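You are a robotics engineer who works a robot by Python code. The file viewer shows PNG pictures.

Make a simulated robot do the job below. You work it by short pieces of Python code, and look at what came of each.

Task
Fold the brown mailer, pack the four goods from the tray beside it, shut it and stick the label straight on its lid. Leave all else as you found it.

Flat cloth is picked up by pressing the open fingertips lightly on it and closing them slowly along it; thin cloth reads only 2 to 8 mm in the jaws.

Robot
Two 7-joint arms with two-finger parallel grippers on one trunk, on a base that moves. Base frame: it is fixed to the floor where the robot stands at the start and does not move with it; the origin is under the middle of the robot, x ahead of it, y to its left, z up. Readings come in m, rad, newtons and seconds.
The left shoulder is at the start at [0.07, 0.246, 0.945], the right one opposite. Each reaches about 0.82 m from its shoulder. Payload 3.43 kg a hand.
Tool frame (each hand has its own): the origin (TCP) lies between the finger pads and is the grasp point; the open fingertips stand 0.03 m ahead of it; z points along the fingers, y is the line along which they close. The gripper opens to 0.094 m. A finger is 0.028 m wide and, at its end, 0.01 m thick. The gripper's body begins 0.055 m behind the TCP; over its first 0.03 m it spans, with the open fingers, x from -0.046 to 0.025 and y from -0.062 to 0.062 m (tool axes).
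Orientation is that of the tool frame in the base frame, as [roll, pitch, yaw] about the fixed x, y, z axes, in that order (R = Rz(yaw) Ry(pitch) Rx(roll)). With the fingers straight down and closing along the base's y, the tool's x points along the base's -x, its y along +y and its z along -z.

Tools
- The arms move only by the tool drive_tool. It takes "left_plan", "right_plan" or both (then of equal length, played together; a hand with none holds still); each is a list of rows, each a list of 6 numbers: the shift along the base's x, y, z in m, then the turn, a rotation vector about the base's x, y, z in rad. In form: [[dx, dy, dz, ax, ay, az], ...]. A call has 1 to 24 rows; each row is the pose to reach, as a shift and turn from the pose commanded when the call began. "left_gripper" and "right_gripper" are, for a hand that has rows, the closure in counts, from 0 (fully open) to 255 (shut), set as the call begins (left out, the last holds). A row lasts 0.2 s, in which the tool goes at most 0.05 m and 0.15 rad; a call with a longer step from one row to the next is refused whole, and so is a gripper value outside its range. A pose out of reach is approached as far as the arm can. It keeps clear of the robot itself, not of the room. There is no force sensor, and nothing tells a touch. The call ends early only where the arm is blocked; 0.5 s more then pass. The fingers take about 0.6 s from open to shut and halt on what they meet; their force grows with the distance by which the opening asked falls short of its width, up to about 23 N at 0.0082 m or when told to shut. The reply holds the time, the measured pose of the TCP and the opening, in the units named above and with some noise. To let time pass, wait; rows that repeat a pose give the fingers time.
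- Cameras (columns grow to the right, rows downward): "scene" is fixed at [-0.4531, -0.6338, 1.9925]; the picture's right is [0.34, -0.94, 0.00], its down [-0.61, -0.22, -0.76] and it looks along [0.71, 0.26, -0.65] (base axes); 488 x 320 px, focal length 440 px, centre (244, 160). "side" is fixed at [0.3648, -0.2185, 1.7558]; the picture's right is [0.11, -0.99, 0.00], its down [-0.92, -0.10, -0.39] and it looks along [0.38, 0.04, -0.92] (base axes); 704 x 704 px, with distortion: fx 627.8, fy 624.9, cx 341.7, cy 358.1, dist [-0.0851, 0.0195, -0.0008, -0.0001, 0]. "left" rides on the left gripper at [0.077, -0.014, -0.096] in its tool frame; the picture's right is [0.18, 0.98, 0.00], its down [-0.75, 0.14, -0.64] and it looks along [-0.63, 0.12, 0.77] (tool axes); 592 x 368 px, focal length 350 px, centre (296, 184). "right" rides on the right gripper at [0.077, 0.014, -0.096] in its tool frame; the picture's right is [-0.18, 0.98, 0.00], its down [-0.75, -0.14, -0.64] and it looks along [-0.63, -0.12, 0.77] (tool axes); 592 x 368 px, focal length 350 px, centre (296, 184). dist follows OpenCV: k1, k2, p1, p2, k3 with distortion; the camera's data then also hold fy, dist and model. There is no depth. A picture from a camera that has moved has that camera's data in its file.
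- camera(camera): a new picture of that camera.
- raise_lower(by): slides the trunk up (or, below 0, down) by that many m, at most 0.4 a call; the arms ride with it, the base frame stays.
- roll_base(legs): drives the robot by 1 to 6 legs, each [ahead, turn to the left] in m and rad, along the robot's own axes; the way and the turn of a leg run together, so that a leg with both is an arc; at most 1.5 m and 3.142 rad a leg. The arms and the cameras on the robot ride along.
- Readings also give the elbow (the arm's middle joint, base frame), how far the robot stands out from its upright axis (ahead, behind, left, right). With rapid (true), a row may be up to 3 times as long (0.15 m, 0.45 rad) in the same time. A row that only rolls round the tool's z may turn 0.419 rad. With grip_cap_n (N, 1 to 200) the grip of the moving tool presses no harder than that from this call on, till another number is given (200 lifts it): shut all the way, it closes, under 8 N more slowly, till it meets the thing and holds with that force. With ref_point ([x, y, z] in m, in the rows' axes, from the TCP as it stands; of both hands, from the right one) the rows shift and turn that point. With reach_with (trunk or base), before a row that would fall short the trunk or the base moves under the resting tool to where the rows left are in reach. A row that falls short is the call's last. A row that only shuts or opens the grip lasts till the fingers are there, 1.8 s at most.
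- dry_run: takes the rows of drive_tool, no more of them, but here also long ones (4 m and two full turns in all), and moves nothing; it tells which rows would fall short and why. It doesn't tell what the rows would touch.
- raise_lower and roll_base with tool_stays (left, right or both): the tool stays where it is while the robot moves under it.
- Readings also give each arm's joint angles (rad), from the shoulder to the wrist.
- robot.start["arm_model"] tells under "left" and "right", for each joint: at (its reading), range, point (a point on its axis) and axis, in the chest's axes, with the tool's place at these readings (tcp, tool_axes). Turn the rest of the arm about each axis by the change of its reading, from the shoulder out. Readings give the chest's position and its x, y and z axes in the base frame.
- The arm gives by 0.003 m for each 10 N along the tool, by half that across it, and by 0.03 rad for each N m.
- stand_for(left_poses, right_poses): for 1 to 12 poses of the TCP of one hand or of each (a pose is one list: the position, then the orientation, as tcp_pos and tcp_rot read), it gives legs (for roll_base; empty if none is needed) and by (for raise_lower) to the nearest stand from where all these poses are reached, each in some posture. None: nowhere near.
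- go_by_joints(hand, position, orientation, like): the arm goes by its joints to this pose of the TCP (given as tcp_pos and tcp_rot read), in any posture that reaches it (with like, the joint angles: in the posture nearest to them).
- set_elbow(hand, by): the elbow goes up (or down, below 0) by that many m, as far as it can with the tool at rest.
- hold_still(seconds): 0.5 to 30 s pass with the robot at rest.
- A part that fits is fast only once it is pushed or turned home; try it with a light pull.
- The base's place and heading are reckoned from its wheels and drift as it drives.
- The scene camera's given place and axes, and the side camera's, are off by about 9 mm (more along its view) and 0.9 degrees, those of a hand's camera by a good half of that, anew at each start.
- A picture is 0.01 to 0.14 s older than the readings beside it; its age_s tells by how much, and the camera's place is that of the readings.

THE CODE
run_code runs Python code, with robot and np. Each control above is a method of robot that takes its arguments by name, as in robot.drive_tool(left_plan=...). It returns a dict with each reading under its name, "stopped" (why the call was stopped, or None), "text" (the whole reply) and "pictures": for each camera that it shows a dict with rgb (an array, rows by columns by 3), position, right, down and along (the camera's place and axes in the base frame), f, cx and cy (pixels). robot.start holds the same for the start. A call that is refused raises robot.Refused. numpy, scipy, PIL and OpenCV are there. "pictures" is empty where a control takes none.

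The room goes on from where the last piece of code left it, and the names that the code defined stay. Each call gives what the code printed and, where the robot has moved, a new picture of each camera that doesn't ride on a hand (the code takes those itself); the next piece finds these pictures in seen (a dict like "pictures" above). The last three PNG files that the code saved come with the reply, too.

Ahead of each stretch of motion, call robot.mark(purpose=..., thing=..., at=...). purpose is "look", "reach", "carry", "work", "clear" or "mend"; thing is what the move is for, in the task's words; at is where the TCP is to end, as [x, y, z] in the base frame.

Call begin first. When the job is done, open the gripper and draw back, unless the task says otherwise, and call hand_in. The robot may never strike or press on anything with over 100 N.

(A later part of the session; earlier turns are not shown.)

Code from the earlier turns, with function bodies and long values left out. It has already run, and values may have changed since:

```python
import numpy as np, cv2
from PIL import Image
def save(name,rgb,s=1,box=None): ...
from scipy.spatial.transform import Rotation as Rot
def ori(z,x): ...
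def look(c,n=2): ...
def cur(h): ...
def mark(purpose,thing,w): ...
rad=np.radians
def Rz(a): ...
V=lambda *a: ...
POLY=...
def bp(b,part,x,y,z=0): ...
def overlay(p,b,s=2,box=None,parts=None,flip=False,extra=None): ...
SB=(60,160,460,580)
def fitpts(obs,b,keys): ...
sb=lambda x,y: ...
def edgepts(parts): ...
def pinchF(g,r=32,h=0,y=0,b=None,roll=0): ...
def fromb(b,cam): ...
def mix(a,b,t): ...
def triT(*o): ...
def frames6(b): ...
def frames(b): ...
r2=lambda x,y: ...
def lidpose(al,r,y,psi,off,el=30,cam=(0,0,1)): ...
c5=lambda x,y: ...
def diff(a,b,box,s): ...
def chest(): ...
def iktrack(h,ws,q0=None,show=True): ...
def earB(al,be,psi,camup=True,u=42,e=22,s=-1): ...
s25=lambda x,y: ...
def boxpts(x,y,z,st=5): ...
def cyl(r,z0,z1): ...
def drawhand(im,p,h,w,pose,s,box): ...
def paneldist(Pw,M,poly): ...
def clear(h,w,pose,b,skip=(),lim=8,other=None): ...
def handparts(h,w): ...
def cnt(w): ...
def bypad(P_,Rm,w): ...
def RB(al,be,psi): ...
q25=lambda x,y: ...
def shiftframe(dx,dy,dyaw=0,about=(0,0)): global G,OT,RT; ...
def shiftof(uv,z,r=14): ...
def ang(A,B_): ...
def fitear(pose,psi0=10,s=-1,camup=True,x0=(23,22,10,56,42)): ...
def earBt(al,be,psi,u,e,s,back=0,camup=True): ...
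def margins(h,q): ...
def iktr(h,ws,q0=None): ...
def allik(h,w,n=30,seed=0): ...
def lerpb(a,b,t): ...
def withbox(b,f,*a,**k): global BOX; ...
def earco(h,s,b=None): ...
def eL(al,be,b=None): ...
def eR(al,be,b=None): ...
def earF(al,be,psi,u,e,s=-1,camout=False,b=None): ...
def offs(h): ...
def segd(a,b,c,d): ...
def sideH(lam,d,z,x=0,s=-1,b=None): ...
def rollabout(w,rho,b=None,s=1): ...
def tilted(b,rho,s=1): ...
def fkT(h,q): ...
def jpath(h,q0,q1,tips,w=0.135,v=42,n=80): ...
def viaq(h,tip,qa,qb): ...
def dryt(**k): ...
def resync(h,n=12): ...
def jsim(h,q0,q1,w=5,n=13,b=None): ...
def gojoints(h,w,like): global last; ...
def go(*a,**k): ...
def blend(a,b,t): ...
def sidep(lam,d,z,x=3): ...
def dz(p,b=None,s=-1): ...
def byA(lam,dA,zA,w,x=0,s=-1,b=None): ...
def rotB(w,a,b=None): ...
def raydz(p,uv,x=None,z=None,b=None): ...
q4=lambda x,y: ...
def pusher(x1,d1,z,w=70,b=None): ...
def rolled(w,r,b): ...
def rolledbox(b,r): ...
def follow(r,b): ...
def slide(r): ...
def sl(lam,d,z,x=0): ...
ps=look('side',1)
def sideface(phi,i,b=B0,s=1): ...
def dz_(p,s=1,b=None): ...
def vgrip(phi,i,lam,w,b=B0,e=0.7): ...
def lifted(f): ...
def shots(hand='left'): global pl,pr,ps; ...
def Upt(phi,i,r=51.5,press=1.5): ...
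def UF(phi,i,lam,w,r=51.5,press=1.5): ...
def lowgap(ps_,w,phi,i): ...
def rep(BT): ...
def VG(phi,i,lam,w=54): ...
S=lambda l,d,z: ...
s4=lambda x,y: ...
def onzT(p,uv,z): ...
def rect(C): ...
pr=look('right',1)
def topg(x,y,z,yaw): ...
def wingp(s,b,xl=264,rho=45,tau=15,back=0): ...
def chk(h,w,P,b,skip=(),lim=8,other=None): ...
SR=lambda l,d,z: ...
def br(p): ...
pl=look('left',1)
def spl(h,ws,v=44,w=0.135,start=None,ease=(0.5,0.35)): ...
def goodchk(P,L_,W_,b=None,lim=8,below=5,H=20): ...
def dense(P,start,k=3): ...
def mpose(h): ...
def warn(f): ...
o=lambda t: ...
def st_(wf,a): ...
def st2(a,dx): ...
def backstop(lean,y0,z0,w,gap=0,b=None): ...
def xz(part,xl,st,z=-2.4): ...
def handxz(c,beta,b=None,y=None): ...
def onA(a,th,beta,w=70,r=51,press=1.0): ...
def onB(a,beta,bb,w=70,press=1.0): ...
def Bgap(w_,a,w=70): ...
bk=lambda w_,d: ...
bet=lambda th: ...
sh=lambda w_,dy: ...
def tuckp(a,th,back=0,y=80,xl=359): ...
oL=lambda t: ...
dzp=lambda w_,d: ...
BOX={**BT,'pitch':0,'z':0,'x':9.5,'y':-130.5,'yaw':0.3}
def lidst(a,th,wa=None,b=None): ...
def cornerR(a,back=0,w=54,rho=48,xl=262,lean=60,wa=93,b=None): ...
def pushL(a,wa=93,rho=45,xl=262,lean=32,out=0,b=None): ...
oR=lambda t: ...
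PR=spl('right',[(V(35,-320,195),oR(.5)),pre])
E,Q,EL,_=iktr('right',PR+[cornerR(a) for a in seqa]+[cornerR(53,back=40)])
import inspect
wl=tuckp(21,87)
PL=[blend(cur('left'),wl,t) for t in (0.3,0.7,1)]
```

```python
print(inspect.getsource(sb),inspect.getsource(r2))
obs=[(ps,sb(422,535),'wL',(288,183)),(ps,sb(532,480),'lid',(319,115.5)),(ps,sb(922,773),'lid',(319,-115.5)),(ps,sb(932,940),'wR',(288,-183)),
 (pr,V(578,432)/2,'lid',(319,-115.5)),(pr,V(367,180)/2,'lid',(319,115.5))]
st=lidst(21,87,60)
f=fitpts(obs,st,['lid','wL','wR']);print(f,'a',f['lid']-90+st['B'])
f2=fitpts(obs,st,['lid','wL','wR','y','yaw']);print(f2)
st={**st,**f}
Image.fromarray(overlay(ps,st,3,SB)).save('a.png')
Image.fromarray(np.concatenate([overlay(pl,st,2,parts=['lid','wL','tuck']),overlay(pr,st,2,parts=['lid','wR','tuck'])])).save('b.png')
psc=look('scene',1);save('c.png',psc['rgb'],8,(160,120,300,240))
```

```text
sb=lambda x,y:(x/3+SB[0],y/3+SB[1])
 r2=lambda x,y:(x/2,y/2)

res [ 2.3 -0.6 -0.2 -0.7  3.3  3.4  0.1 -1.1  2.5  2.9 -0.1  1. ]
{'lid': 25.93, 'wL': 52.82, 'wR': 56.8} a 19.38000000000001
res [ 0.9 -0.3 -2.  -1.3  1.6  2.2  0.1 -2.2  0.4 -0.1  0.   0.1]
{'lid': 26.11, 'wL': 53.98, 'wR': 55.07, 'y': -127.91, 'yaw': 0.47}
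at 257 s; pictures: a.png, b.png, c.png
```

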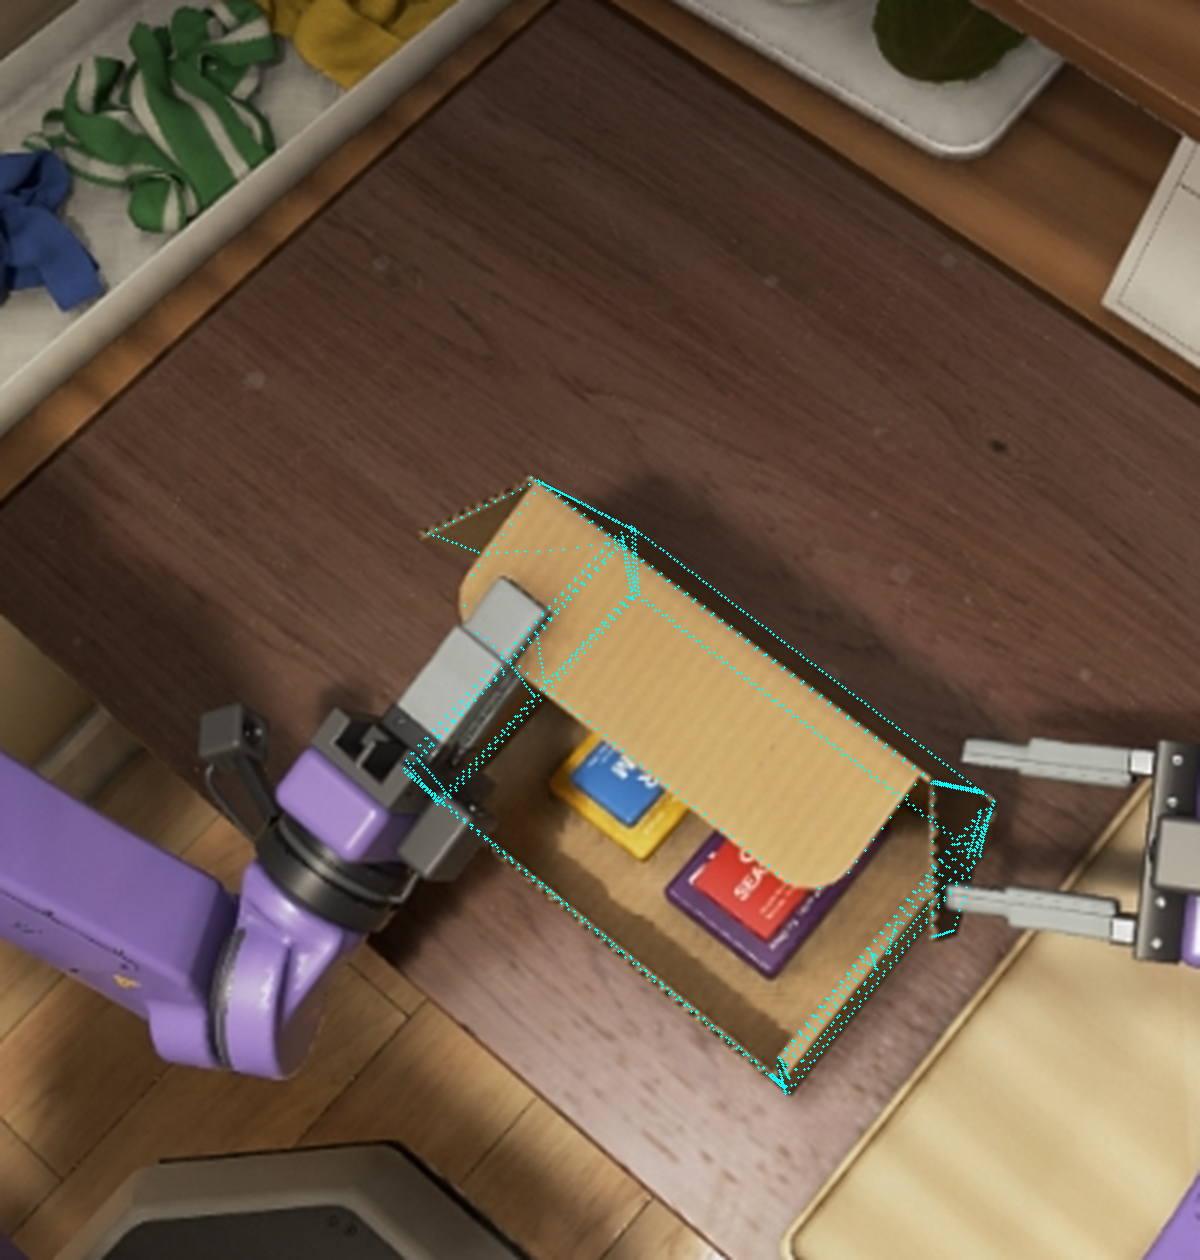

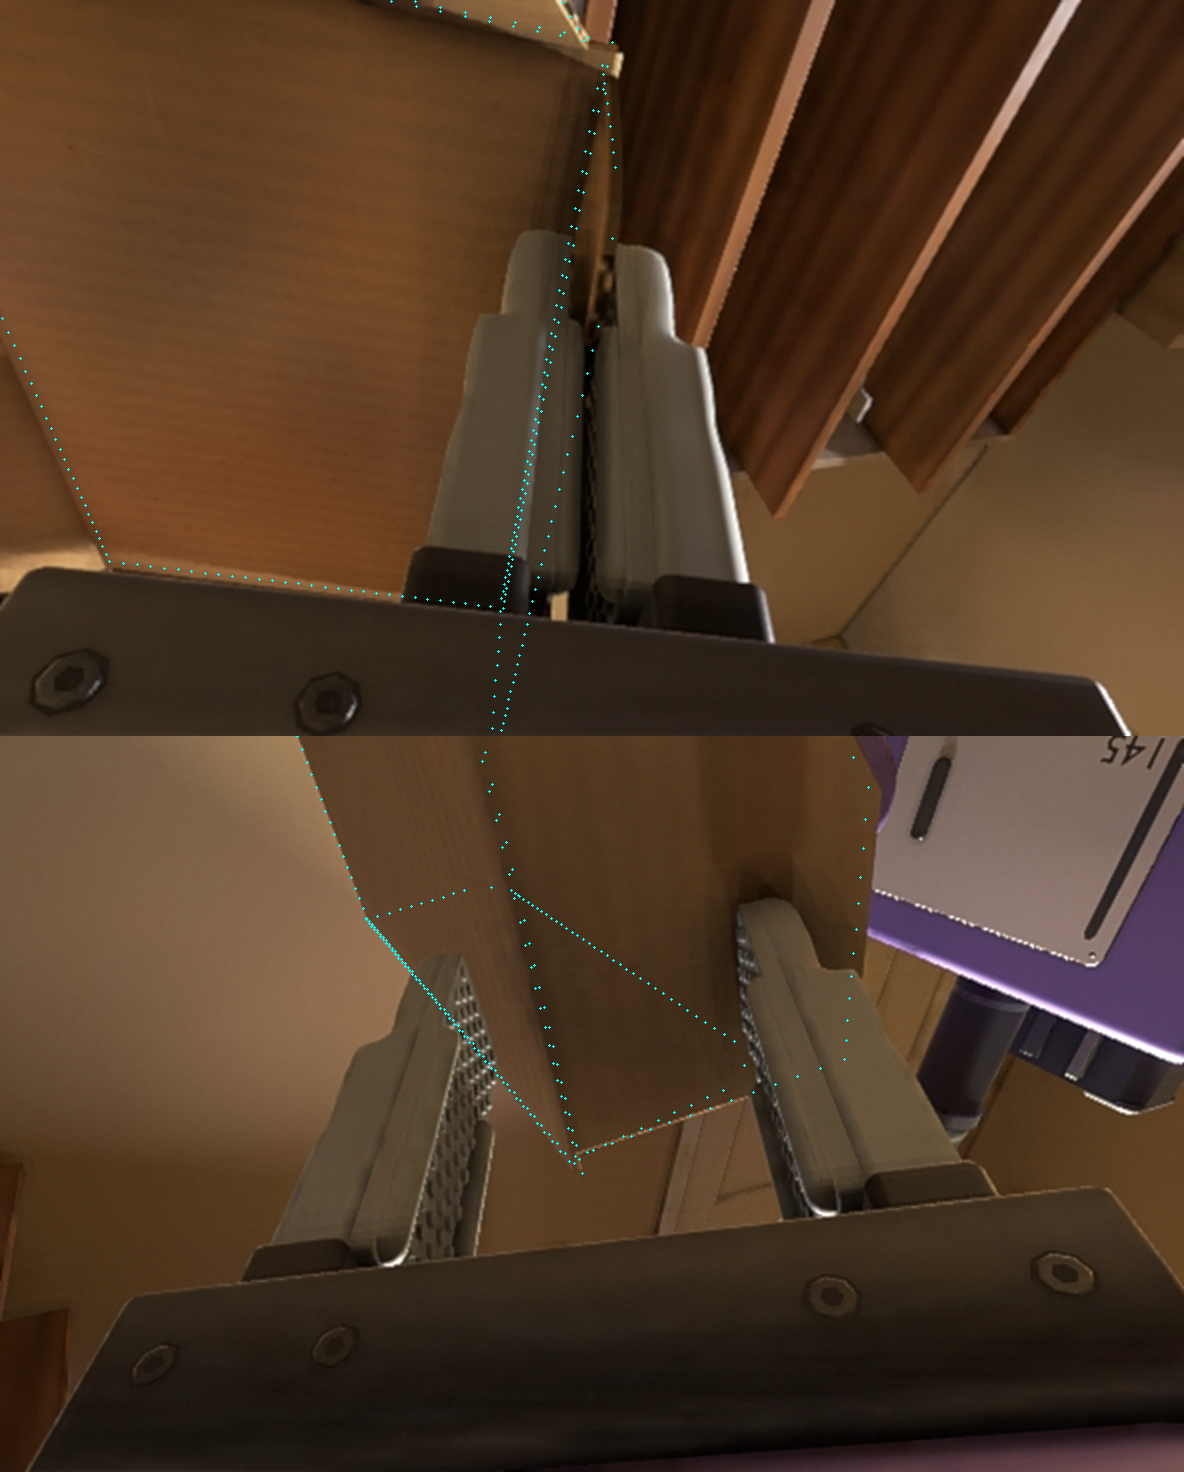

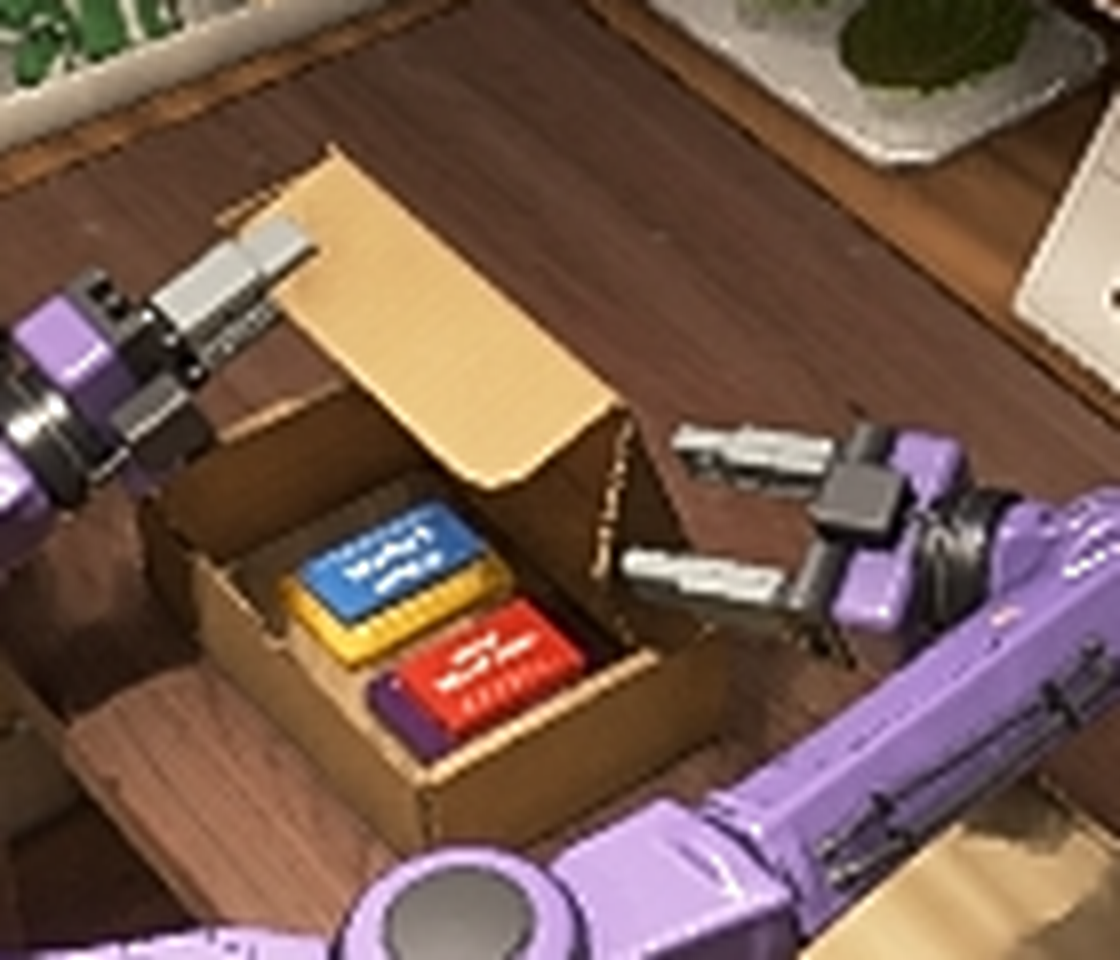

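```python
BOX.update(y=-129.5)
st0=lidst(19.4,88.6,55);M0=frames(st0)['tuck'];w0=cur('left')
prel=np.linalg.inv(M0)@np.r_[w0[0],1];Rrel=M0[:3,:3].T@w0[1];print(prel,Rrel.round(2))
def tuckq(a,th,dy=0,back=0):
    M=frames(lidst(a,th))['tuck'];Rm=M[:3,:3]@Rrel;return ((M@prel)[:3]+M[:3,1]*dy-Rm[:,2]*back,Rm)
def cR(a,wa=93,back=0,**k): return cornerR(a,back=back,w=48,rho=42,wa=wa,**k)
print(cur('right')[0],cR(19.4,55)[0],cR(19.4,56)[0])
ts=[0.12,0.35,0.6,0.85,1]
AA=[19.4+(9-19.4)*t for t in ts];TH=[88.6+(56-88.6)*t for t in ts]
PL1=[tuckq(a,t) for a,t in zip(AA,TH)];PR1=[cR(a,55+3*t) for a,t in zip(AA,ts)]
for a,b in zip([cur('left')]+PL1,PL1): print(b[0].round(0),np.linalg.norm(a[0]-b[0]).round(1),Rot.from_matrix(a[1].T@b[1]).magnitude().round(3))
st1=lidst(11,50,55)
wA=tuckq(9,56,dy=50,back=8);wP=pushL(10,55,out=12)
wM=(V(35,35,235),blend(wA,wP,0.55)[1])
PL2=spl('left',[wA,wM,wP],start=PL1[-1])
E,Q,EL,WR=iktr('left',PL1+PL2);print(E.max(0) if E.ndim>1 else E.max(),len(PL2));print(Q[::2].round(2));print(EL[::2].round(0))
for w in PL2: print(w[0].round(0),w[1][:,2].round(2))
chk('left',26,PL2,st1,lim=8)
print('R');E,Q,EL,WR=iktr('right',PR1);print(E.max(),Q[-1]);
for w,a in zip(PR1,AA): print(clear('right',48,w,lidst(a,60,56),lim=6))
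```

```text
[363.46  79.    -1.03   1.  ] [[-0. -0. -1.]
 [ 1.  0. -0.]
 [ 0. -1.  0.]]
[  55.62 -256.18  169.5 ] [  55.1  -257.09  169.6 ] [  54.69 -256.5   169.46]
Traceback (most recent call last):
  File "code181", line 11, in <module>
    for a,b in zip([cur('left')]+PL1,PL1): print(b[0].round(0),np.linalg.norm(a[0]-b[0]).round(1),Rot.from_matrix(a[1].T@b[1]).magnitude().round(3))
                                                                                                  ^^^^^^^^^^^^^^^^^^^^^^^^^^^^^^^^^^^^^^^^^^^^^^
AttributeError: 'float' object has no attribute 'round'
at 257 s; pictures: none, as the robot has not moved
```

```python
def steps(P,s):
    return [(round(float(np.linalg.norm(a[0]-b[0])),1),round(float(Rot.from_matrix(a[1].T@b[1]).magnitude()),3)) for a,b in zip([s]+list(P),P)]
PL1=spl('left',[tuckq(19.4+(9-19.4)*t,88.6+(56-88.6)*t) for t in (0.25,0.5,0.75,1)],w=0.14)
n=len(PL1);print(n,steps(PL1,cur('left')))
def frac(w): return Rot.from_matrix(cur('left')[1].T@w[1]).magnitude()/Rot.from_matrix(cur('left')[1].T@PL1[-1][1]).magnitude()
ts=[frac(w) for w in PL1];AA=[19.4+(9-19.4)*t for t in ts];PR1=[cR(a,55+3*t) for a,t in zip(AA,ts)]
st1=lidst(11,50,55)
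wA=tuckq(9,56,dy=50,back=8);wP=pushL(10,55,out=12)
wM=(V(35,35,235),blend(wA,wP,0.55)[1])
PL2=spl('left',[wA,wM,wP],start=PL1[-1])
E,Q,EL,WR=iktr('left',PL1+PL2);print(E.max(0) if E.ndim>1 else E.max(),len(PL2));print(Q[::2].round(2));print(EL[::2].round(0))
for w in PL2: print(w[0].round(0),w[1][:,2].round(2),w[1][:,0].round(2))
chk('left',26,PL2,st1,lim=8)
print('R');E,Q,EL,WR=iktr('right',PR1);print(E.max(),Q[-1]);
for w,a in zip(PR1,AA): print(clear('right',48,w,lidst(a,60,56),lim=6))
```

```text
7 [(3.9, 0.064), (8.0, 0.128), (8.3, 0.128), (8.6, 0.128), (8.9, 0.128), (9.2, 0.128), (3.3, 0.045)]
0.00026249554765293305 12
[[ 2.63 -0.03  0.83  2.25 -1.9  -2.    1.65]
 [ 2.69  0.16  0.94  2.24 -1.88 -1.63  1.22]
 [ 2.7   0.29  1.02  2.12 -1.67 -1.38  0.8 ]
 [ 2.68  0.33  1.07  1.99 -1.45 -1.32  0.53]
 [ 2.71  0.53  1.03  2.1  -1.46 -1.29  0.42]
 [ 2.65  0.67  1.07  2.01 -1.19 -1.24  0.11]
 [ 2.56  0.73  1.12  1.86 -0.9  -1.27 -0.14]
 [ 2.44  0.73  1.16  1.69 -0.61 -1.37 -0.3 ]
 [ 2.29  0.71  1.18  1.54 -0.37 -1.47 -0.42]
 [ 2.17  0.68  1.19  1.43 -0.22 -1.56 -0.48]]
[[-279.  147.  424.]
 [-296.  201.  434.]
 [-302.  236.  432.]
 [-298.  246.  427.]
 [-316.  303.  413.]
 [-312.  338.  389.]
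 [-299.  351.  369.]
 [-278.  350.  352.]
 [-252.  345.  329.]
 [-232.  339.  310.]]
[ 30. -30. 255.] [ 0.91  0.   -0.42] [-0.01  1.   -0.  ]
[ 26.   4. 256.] [ 0.89 -0.01 -0.45] [ 0.    1.   -0.02]
[ 27.  15. 255.] [ 0.83 -0.07 -0.55] [ 0.03  1.   -0.07]
[ 29.  23. 252.] [ 0.76 -0.12 -0.64] [ 0.05  0.99 -0.13]
[ 31.  29. 247.] [ 0.68 -0.18 -0.71] [ 0.07  0.98 -0.18]
[ 33.  33. 242.] [ 0.59 -0.24 -0.77] [ 0.08  0.97 -0.24]
[ 35.  35. 236.] [ 0.49 -0.3  -0.82] [ 0.08  0.95 -0.3 ]
[ 37.  36. 226.] [ 0.38 -0.36 -0.85] [ 0.07  0.93 -0.36]
[ 39.  36. 212.] [ 0.27 -0.41 -0.87] [ 0.05  0.91 -0.41]
[ 42.  36. 193.] [ 0.16 -0.47 -0.87] [ 0.03  0.88 -0.47]
[ 44.  36. 172.] [ 0.04 -0.51 -0.86] [ 0.01  0.86 -0.51]
[ 45.  36. 164.] [ 0.   -0.53 -0.85] [-0.    0.85 -0.53]
left 9 [ 42.  36. 193.] ['f-/wL 2']
left 10 [ 44.  36. 172.] ['f-/wL 0']
left 11 [ 45.  36. 164.] ['f-/wL 0']
R
0.008367359259296266 [ 1.62  0.48  1.47  0.49  1.28 -2.84 -0.47]
['f+/wR 0']
['f+/wR 0']
['f+/wR 0']
['f+/wR 0']
['f+/wR 0']
['f+/wR 0']
['f+/wR 0']
at 257 s; pictures: none, as the robot has not moved
```

```python
print([np.round(j['range'],2).tolist() for j in robot.start['arm_model']['right']['joints']] if 'joints' in robot.start['arm_model']['right'] else robot.start['arm_model']['right'])
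for lean,w_ in((60,48),(66,46),(70,44)):
    P=[cornerR(a,w=w_,rho=42,wa=wa,lean=lean) for a,wa in((19.4,55),(14,57),(9,58),(8,75),(10,93),(20,93),(30,93),(40,93),(52,93),(60,93))]
    E,Q,EL,WR=iktr('right',dense(P,cur('right'),3));print(lean,(E[2::3]*1000).round(1));print(Q[2::3].round(2))
    print([round(float(np.linalg.norm(x-V(-440,-313,182)))) for x in WR[2::3]])
```

```text
{'at': [2.96008, 0.55624, 0.74997, 2.204, -0.1295, -1.48318, 1.3919], 'range': [[-1.15192, 2.96706], [-0.40143, 2.56563], [-2.56563, 2.56563], [0.03491, 2.51327], [-2.86234, 2.86234], [-2.86234, 2.86234], [-3.00197, 3.00197]], 'point': [[0.0699, -0.1771, 0.0001], [0.0699, -0.2463, 0.0001], [0.0832, -0.2921, 0.0726], [0.1375, -0.382, 0.2485], [0.213, -0.3011, 0.2386], [0.3362, -0.1239, 0.1669], [0.3362, -0.1239, 0.1119]], 'axis': [[0.0, -1.0, 0.0], [0.9836, 0.0, -0.1804], [0.1532, -0.528, 0.8353], [-0.6008, 0.6214, 0.503], [0.5418, 0.7791, -0.3153], [0.8526, -0.1531, -0.4996], [0.0007, 0.0001, -1.0]], 'slides': [False, False, False, False, False, False, False], 'tcp': [0.3363, -0.1238, -0.0231], 'tool_axes': [[-1.0, -0.0011, -0.0007], [-0.0011, 1.0, 0.0001], [0.0007, 0.0001, -1.0]]}
60 [0.1 1.  8.4 3.2 0.2 0.  0.  0.  0.  0.2]
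[[ 1.63  0.58  1.52  0.66  0.96 -2.62 -0.82]
 [ 1.65  0.49  1.41  0.51  1.28 -2.84 -0.57]
 [ 1.62  0.48  1.47  0.49  1.28 -2.84 -0.47]
 [ 1.61  0.45  1.48  0.48  1.28 -2.84 -0.45]
 [ 1.64  0.48  1.42  0.56  1.15 -2.67 -0.65]
 [ 1.71  0.62  1.35  0.83  0.88 -2.37 -1.07]
 [ 1.75  0.73  1.33  1.03  0.67 -2.17 -1.36]
 [ 1.78  0.83  1.33  1.19  0.49 -1.99 -1.59]
 [ 1.78  0.94  1.34  1.37  0.29 -1.8  -1.84]
 [ 1.78  1.    1.36  1.47  0.17 -1.68 -1.99]]
[615, 624, 626, 626, 622, 601, 579, 556, 528, 510]
66 [0.  0.  0.  0.1 0.2 0.  0.  0.3 0.  0.2]
[[ 1.63  0.7   1.5   0.84  0.76 -2.31 -1.06]
 [ 1.62  0.64  1.51  0.74  0.86 -2.41 -0.91]
 [ 1.6   0.57  1.53  0.62  0.97 -2.52 -0.73]
 [ 1.61  0.6   1.51  0.69  0.92 -2.42 -0.8 ]
 [ 1.62  0.63  1.49  0.79  0.83 -2.3  -0.92]
 [ 1.65  0.74  1.47  0.98  0.67 -2.14 -1.18]
 [ 1.66  0.83  1.48  1.14  0.52 -2.   -1.4 ]
 [ 1.66  0.92  1.49  1.28  0.38 -1.87 -1.61]
 [ 1.64  1.01  1.52  1.42  0.23 -1.72 -1.85]
 [ 1.61  1.06  1.53  1.51  0.14 -1.63 -2.01]]
[600, 609, 619, 613, 605, 585, 564, 543, 518, 502]
70 [0.  0.2 0.2 0.1 0.1 0.3 0.3 0.2 0.  0.2]
[[ 1.63  0.78  1.5   0.95  0.68 -2.15 -1.16]
 [ 1.62  0.73  1.5   0.86  0.76 -2.22 -1.04]
 [ 1.61  0.67  1.5   0.77  0.83 -2.29 -0.91]
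 [ 1.62  0.69  1.49  0.83  0.8  -2.21 -0.94]
 [ 1.63  0.71  1.48  0.91  0.73 -2.12 -1.03]
 [ 1.64  0.81  1.48  1.07  0.61 -2.   -1.26]
 [ 1.65  0.89  1.49  1.21  0.49 -1.89 -1.47]
 [ 1.64  0.97  1.5   1.33  0.37 -1.78 -1.67]
 [ 1.61  1.05  1.53  1.46  0.24 -1.66 -1.91]
 [ 1.58  1.1   1.54  1.53  0.17 -1.57 -2.07]]
[588, 598, 606, 601, 592, 573, 553, 534, 511, 497]
at 257 s; pictures: none, as the robot has not moved
```

```python
def cR(a,wa=93,back=0,**k): return cornerR(a,back=back,**{'w':45.5,'rho':42,'wa':wa,'lean':66,**k})
PR1=[cR(a,55+3*t,lean=60+6*t) for a,t in zip(AA,ts)]
print(steps(PR1,cur('right')))
wP=pushL(10,55,out=20);PL2=spl('left',[wA,(V(35,38,235),wM[1]),wP],start=PL1[-1])
s=warn(lambda:(chk('left',26,PL2[:5],st1,lim=6),chk('left',4,PL2[4:],st1,lim=6)))
E=iktr('right',PR1)[0];print(E.max())
if not s and E.max()<0.002:
    mark('work','lid and tuck flap of the mailer',PL1[-1])
    go(left=PL1,right=PR1,rg=cnt(45.5))
    mark('reach','left wing of the mailer lid',PL2[-1])
    go(left=[PL1[-1]]+PL2[:5],lg=cnt(26),quiet=True)
    go(left=PL2[5:],lg=cnt(4))
    shots('both')
```

```text
[(1.6, 0.044), (3.2, 0.036), (3.2, 0.036), (3.2, 0.036), (3.2, 0.036), (3.2, 0.036), (1.1, 0.013)]
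0.0002290133177404256
left tip [ 34.1 -50.2 253.1] off [0.3 0.2 0.1] rot off [ 0.2 -0.2 -0.3] w 0.0066 q [2.665, 0.332, 1.072, 1.99, -1.466, -1.321, 0.522] elbow [-298.  243.  425.]
right tip [  70.7 -260.2  174.9] off [-0.7 -2.2 -1.1] rot off [-0.2 -0.2 -0.1] w 0.0455 q [1.607, 0.574, 1.506, 0.623, 0.977, -2.513, -0.749] elbow [-175. -446.  189.]
t 259.2
left tip [ 44.6  42.5 164.6] off [-0.6 -1.9  0.3] rot off [-0.  -0.6 -0.4] w 0.0031 q [2.171, 0.698, 1.194, 1.435, -0.229, -1.566, -0.487] elbow [-235.  343.  310.]
right tip [  70.5 -260.3  175.1] off [-0.9 -2.2 -0.9] rot off [-0.2 -0.3 -0. ] w 0.0454 q [1.607, 0.576, 1.504, 0.623, 0.976, -2.513, -0.75] elbow [-177. -448.  188.]
t 263.2
at 263 s; pictures: scene, side, a.png, b.png
```

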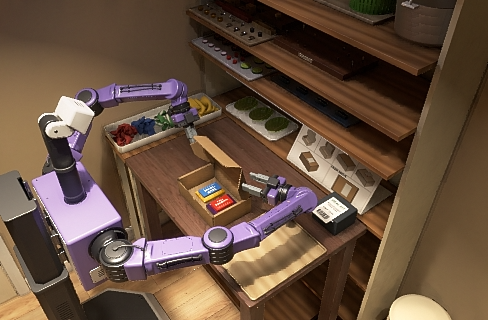

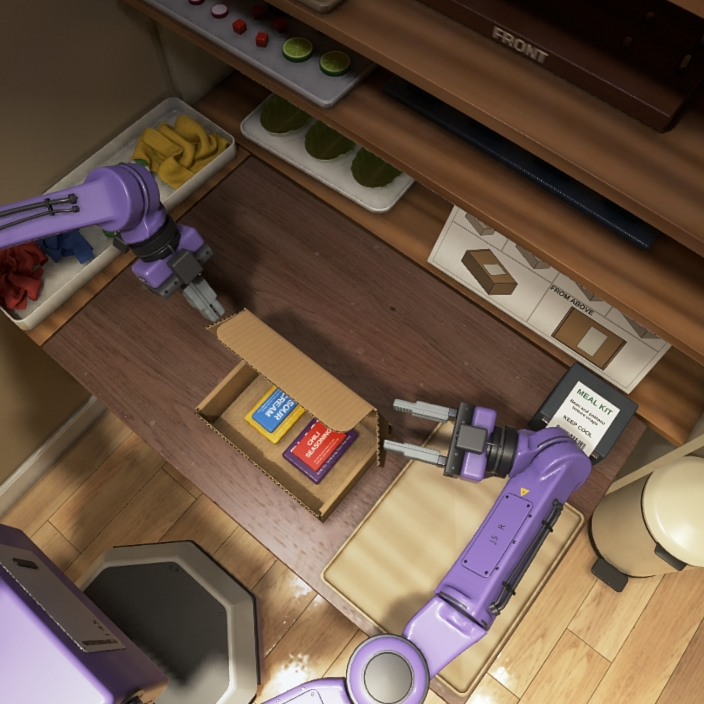

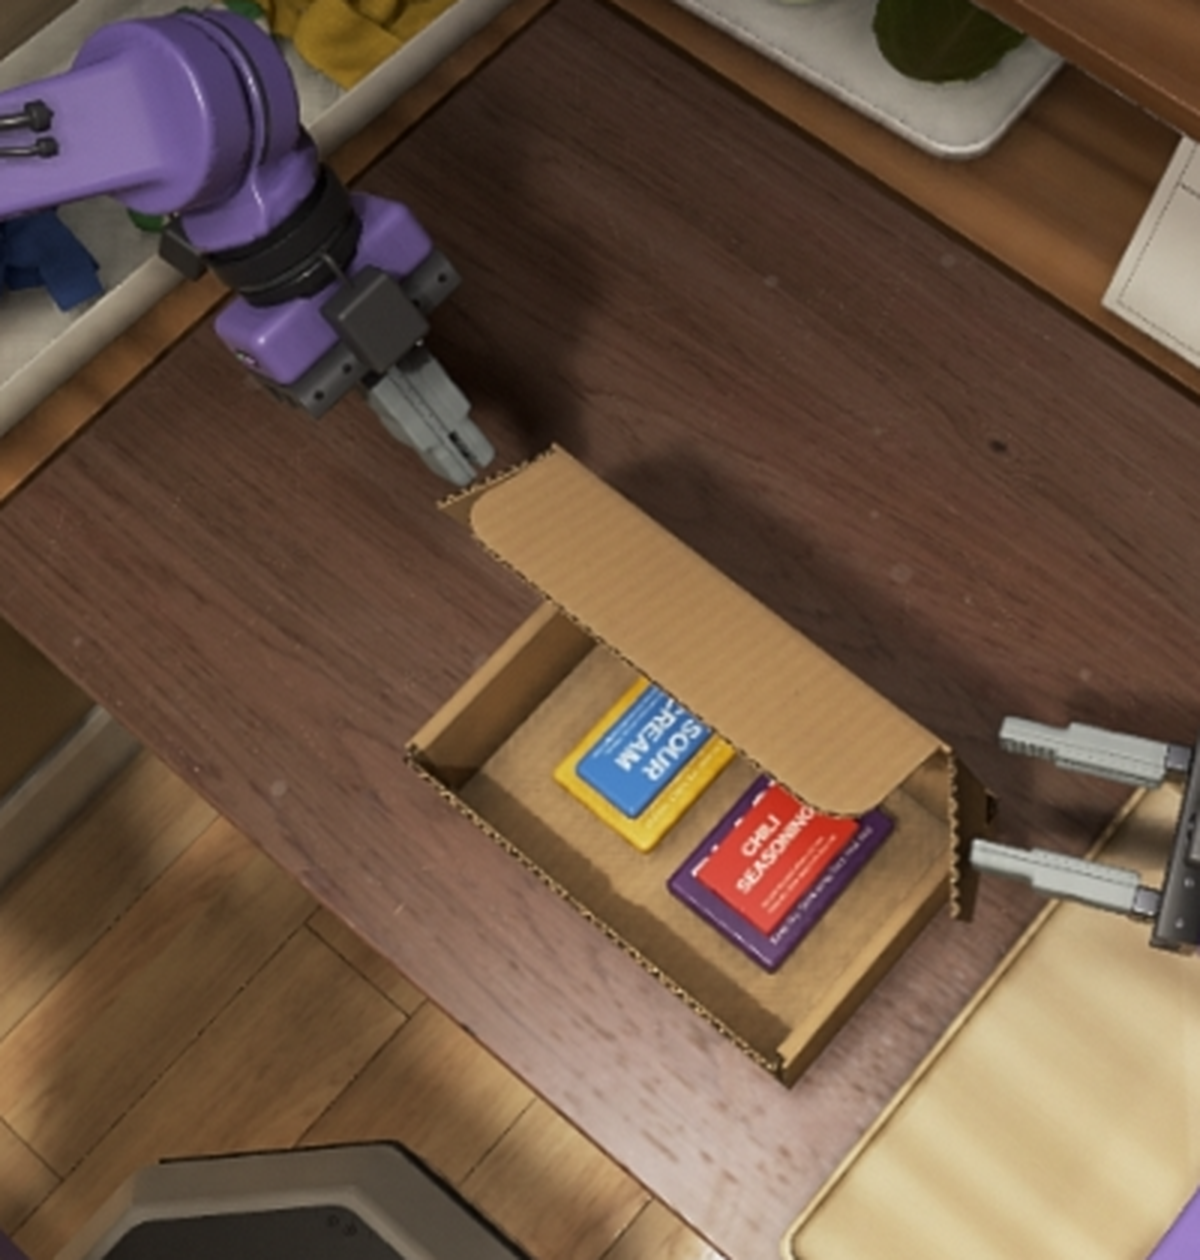

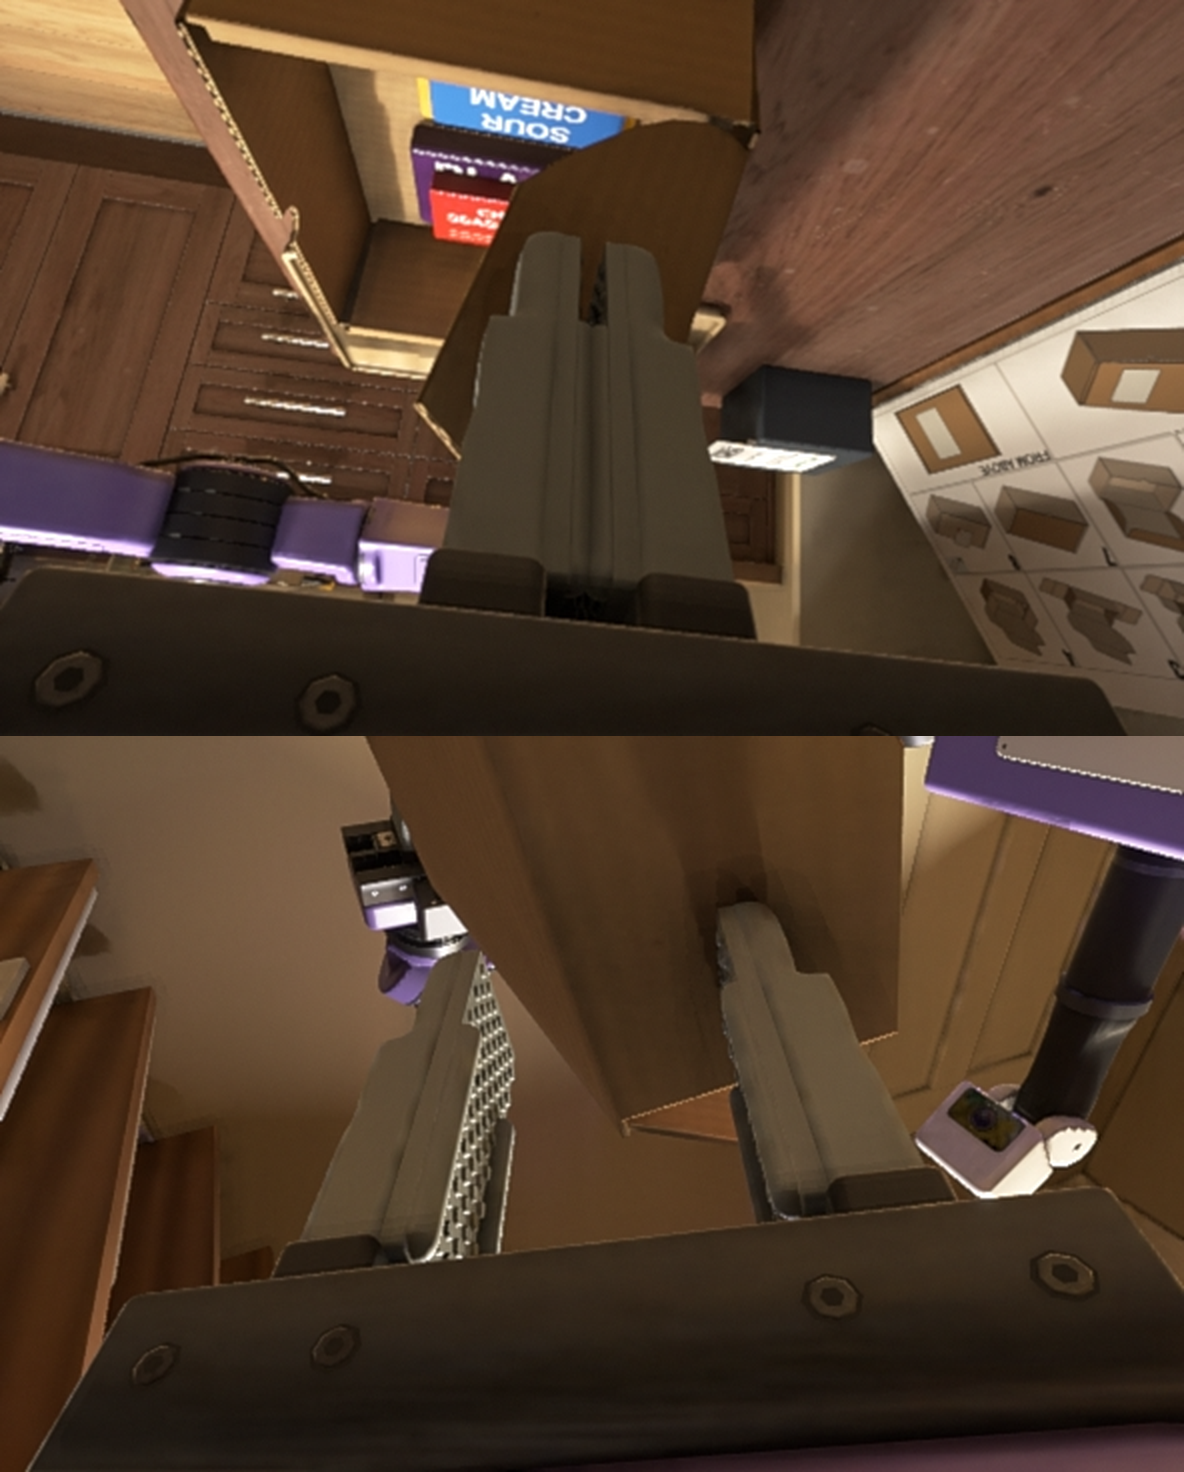

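```python
print(POLY['F'],POLY['B'])
obs=[(ps,sb(438,505),'wL',(288,183)),(ps,sb(555,446),'lid',(319,115.5)),(ps,sb(946,745),'lid',(319,-115.5)),(ps,sb(955,917),'wR',(288,-183)),
 (pr,r2(626,394),'lid',(319,-115.5)),(pr,r2(898,296),'wR',(288,-183)),(pl,r2(418,403),'wL',(288,183)),
 (ps,sb(408,750),'F',(-160,125.5)),(ps,sb(783,1075),'F',(-160,-125.5)),(pl,r2(182,24),'F',(-160,125.5))]
st=lidst(11,50,55)
f=fitpts(obs,st,['lid','wL','wR','x','y','yaw']);print(f,'a',f['lid']-90+st['B'])
st={**st,**f}
Image.fromarray(overlay(ps,st,3,SB)).save('a.png')
Image.fromarray(np.concatenate([overlay(pl,st,2),overlay(pr,st,2,parts=['lid','wR','tuck'])])).save('b.png')
```

```text
[(-81.5, 122.5), (-160, 122.5), (-160, 10.5), (-151, 0), (-160, -10.5), (-160, -122.5), (-81.5, -122.5)] [(81, 122.5), (159.5, 122.5), (159.5, -122.5), (81, -122.5)]
res [ 2.8  2.7 -0.2  1.1  2.5  3.2  2.8 -1.1  3.4  1.8 -3.2 -1.1  2.1 -1.3 -0.6  1.8 -0.8 -1.5 -2.5 -1.7]
{'lid': 21.84, 'wL': 55.36, 'wR': 51.2, 'x': 14.32, 'y': -130.04, 'yaw': -0.09} a 15.290000000000006
at 263 s; pictures: a.png, b.png
```

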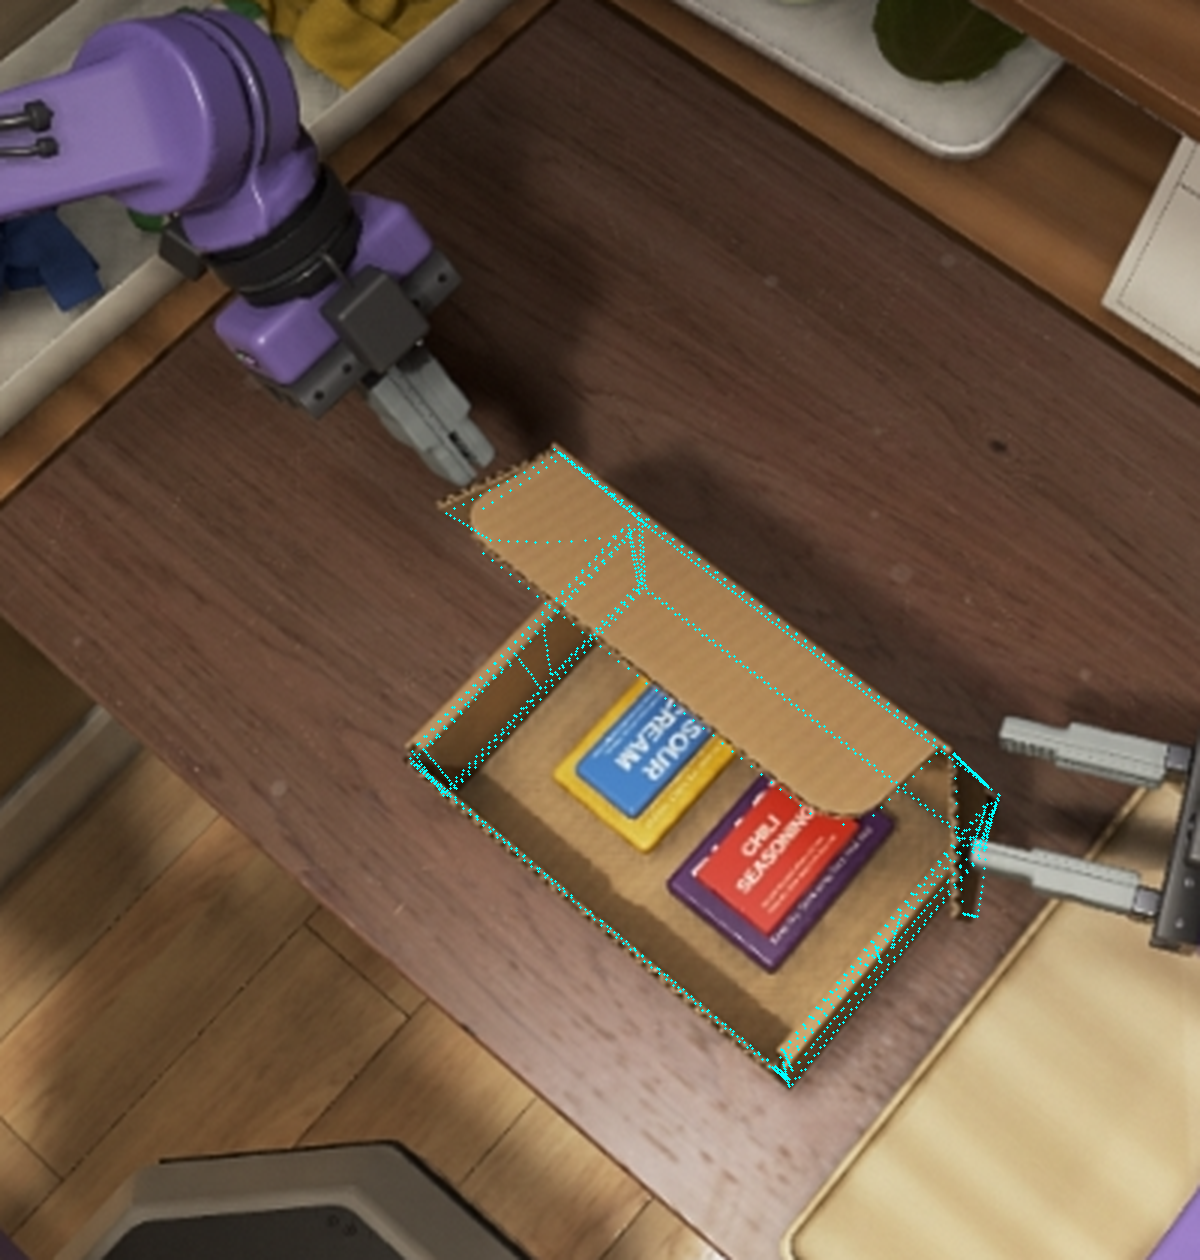

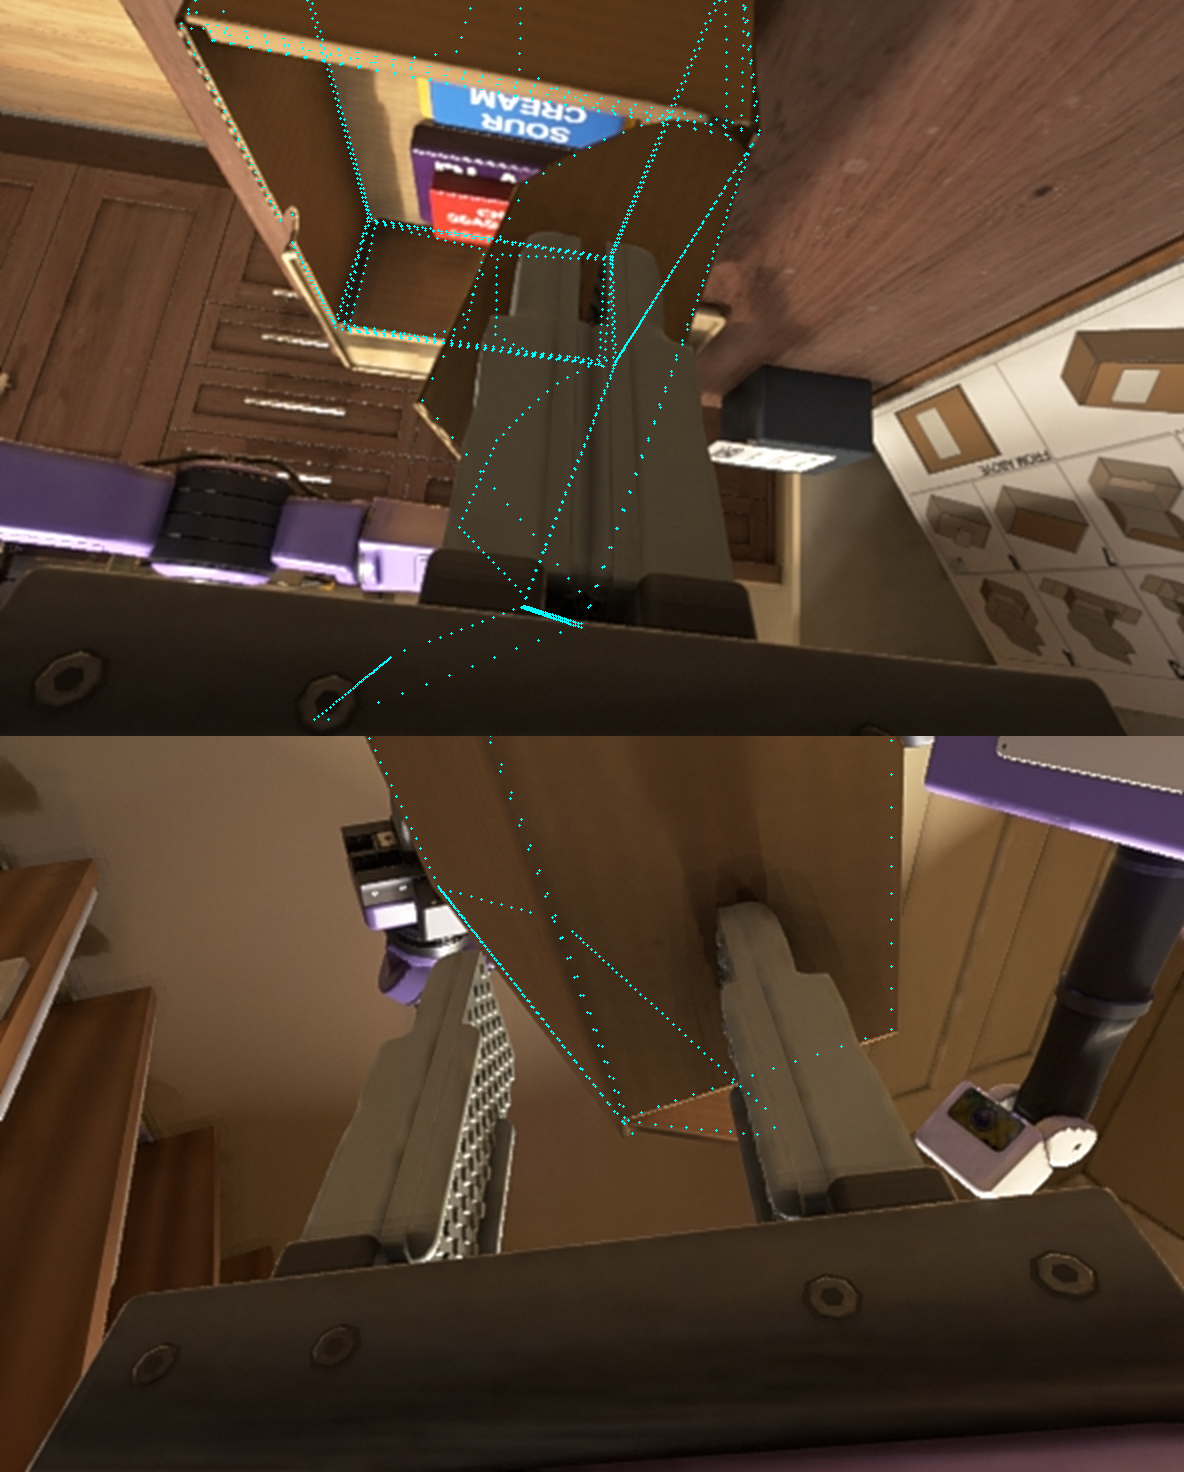

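```python
BOX.update(x=14.0,y=-129.8,yaw=0.0)
def pL(a,wa=93,rho=50,xl=262,lean=32,out=0,yaw=8,b=None):
    st=lidst(a,50,wa,b);A=bp(st,'wL',xl,115.5+rho,-2.4);Rm=Rz(st['yaw']+yaw)@ori((0,-np.sin(rad(lean)),-np.cos(rad(lean))),(0,np.cos(rad(lean)),-np.sin(rad(lean))))
    return (A-Rm@V(-13,-9.5,-1)+V(0,out,0),Rm)
seq=[(15.3,49),(15.3,51),(15.2,54),(14,61),(12,69),(10.5,77),(10.5,85),(12,91),(15,93),(18,93)]
PL=[pL(a,wa+(2 if wa<60 else 0)) for a,wa in seq];PL[0]=blend(cur('left'),PL[1],0.55)
PR=[cR(a,wa) for a,wa in seq]
print(steps(PL,cur('left')));print(steps(PR,cur('right')))
for h,P in(('left',PL),('right',PR)):
    E,Q,EL,WR=iktr(h,P);print(h,(E*1000).round(1),Q[-1].round(2))
for (a,wa),l,r in zip(seq,PL,PR): print(a,wa,clear('left',4,l,lidst(a,50,max(wa,54)),lim=7),clear('right',45.5,r,lidst(a,50,max(wa,51)),lim=7))
```

```text
[(9.6, 0.074), (7.8, 0.06), (2.5, 0.0), (3.8, 0.0), (6.5, 0.0), (6.8, 0.0), (7.0, 0.0), (6.2, 0.0), (6.2, 0.0), (6.0, 0.0)]
[(7.0, 0.11), (1.5, 0.0), (2.1, 0.002), (4.3, 0.021), (5.4, 0.035), (5.6, 0.026), (5.9, 0.0), (5.3, 0.026), (5.7, 0.052), (5.5, 0.052)]
left [0.  0.  0.  0.  0.1 0.1 0.1 0.  0.1 0.1] [ 2.21  0.66  1.16  1.56 -0.35 -1.35 -0.32]
right [0.1 0.1 0.1 0.1 0.  0.  0.2 0.3 0.  0. ] [ 1.65  0.7   1.46  0.91  0.72 -2.18 -1.13]
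15.3 49 ['f-/wL 4'] ['f+/wR 0']
15.3 51 ['f-/wL 0'] ['f+/wR 0']
15.2 54 ['f+/wL 6', 'f-/wL 0'] ['f+/wR 0']
14 61 ['f+/wL 6', 'f-/wL 0'] ['f+/wR 0']
12 69 ['f+/wL 5', 'f-/wL 0'] ['f+/wR 0', 'f-/lid 4', 'f-/wR 6']
10.5 77 ['f+/wL 3', 'f-/wL 0'] ['f+/wR 0', 'f-/lid 2', 'f-/wR 7']
10.5 85 ['f+/wL 2', 'f-/wL 0'] ['f+/wR 0', 'f-/lid 1']
12 91 ['f+/wL 0', 'f-/wL 0'] ['f+/wR 0', 'f-/lid 1']
15 93 ['f+/wL 0', 'f-/wL 0'] ['f+/wR 0', 'f-/lid 1']
18 93 ['f+/wL 0', 'f-/wL 0'] ['f+/wR 0', 'f-/lid 1']
at 263 s; pictures: none, as the robot has not moved
```

```python
mark('work','both wings of the mailer lid',PR[-1])
go(left=PL,right=PR)
shots('both')
st=lidst(18,50,93)
Image.fromarray(np.concatenate([overlay(pl,st,2),overlay(pr,st,2,parts=['lid','wR','tuck'])])).save('b.png')
Image.fromarray(overlay(ps,st,3,SB,parts=['lid','wL','wR','tuck','F'])).save('c.png')
```

```text
left tip [ 31.6  -4.9 150.7] off [-1.1 -0.9 -0.4] rot off [ 0.2 -0.5 -0.4] w 0.0031 q [2.222, 0.654, 1.145, 1.571, -0.346, -1.339, -0.342] elbow [-237.  332.  322.]
right tip [  54.3 -235.2  168.6] off [ 0.9 -0.8  0.5] rot off [-0.  -0.2  0.1] w 0.0455 q [1.655, 0.702, 1.45, 0.916, 0.728, -2.187, -1.131] elbow [-194. -482.  199.]
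t 265.9
at 266 s; pictures: scene, side, a.png, b.png, c.png
```

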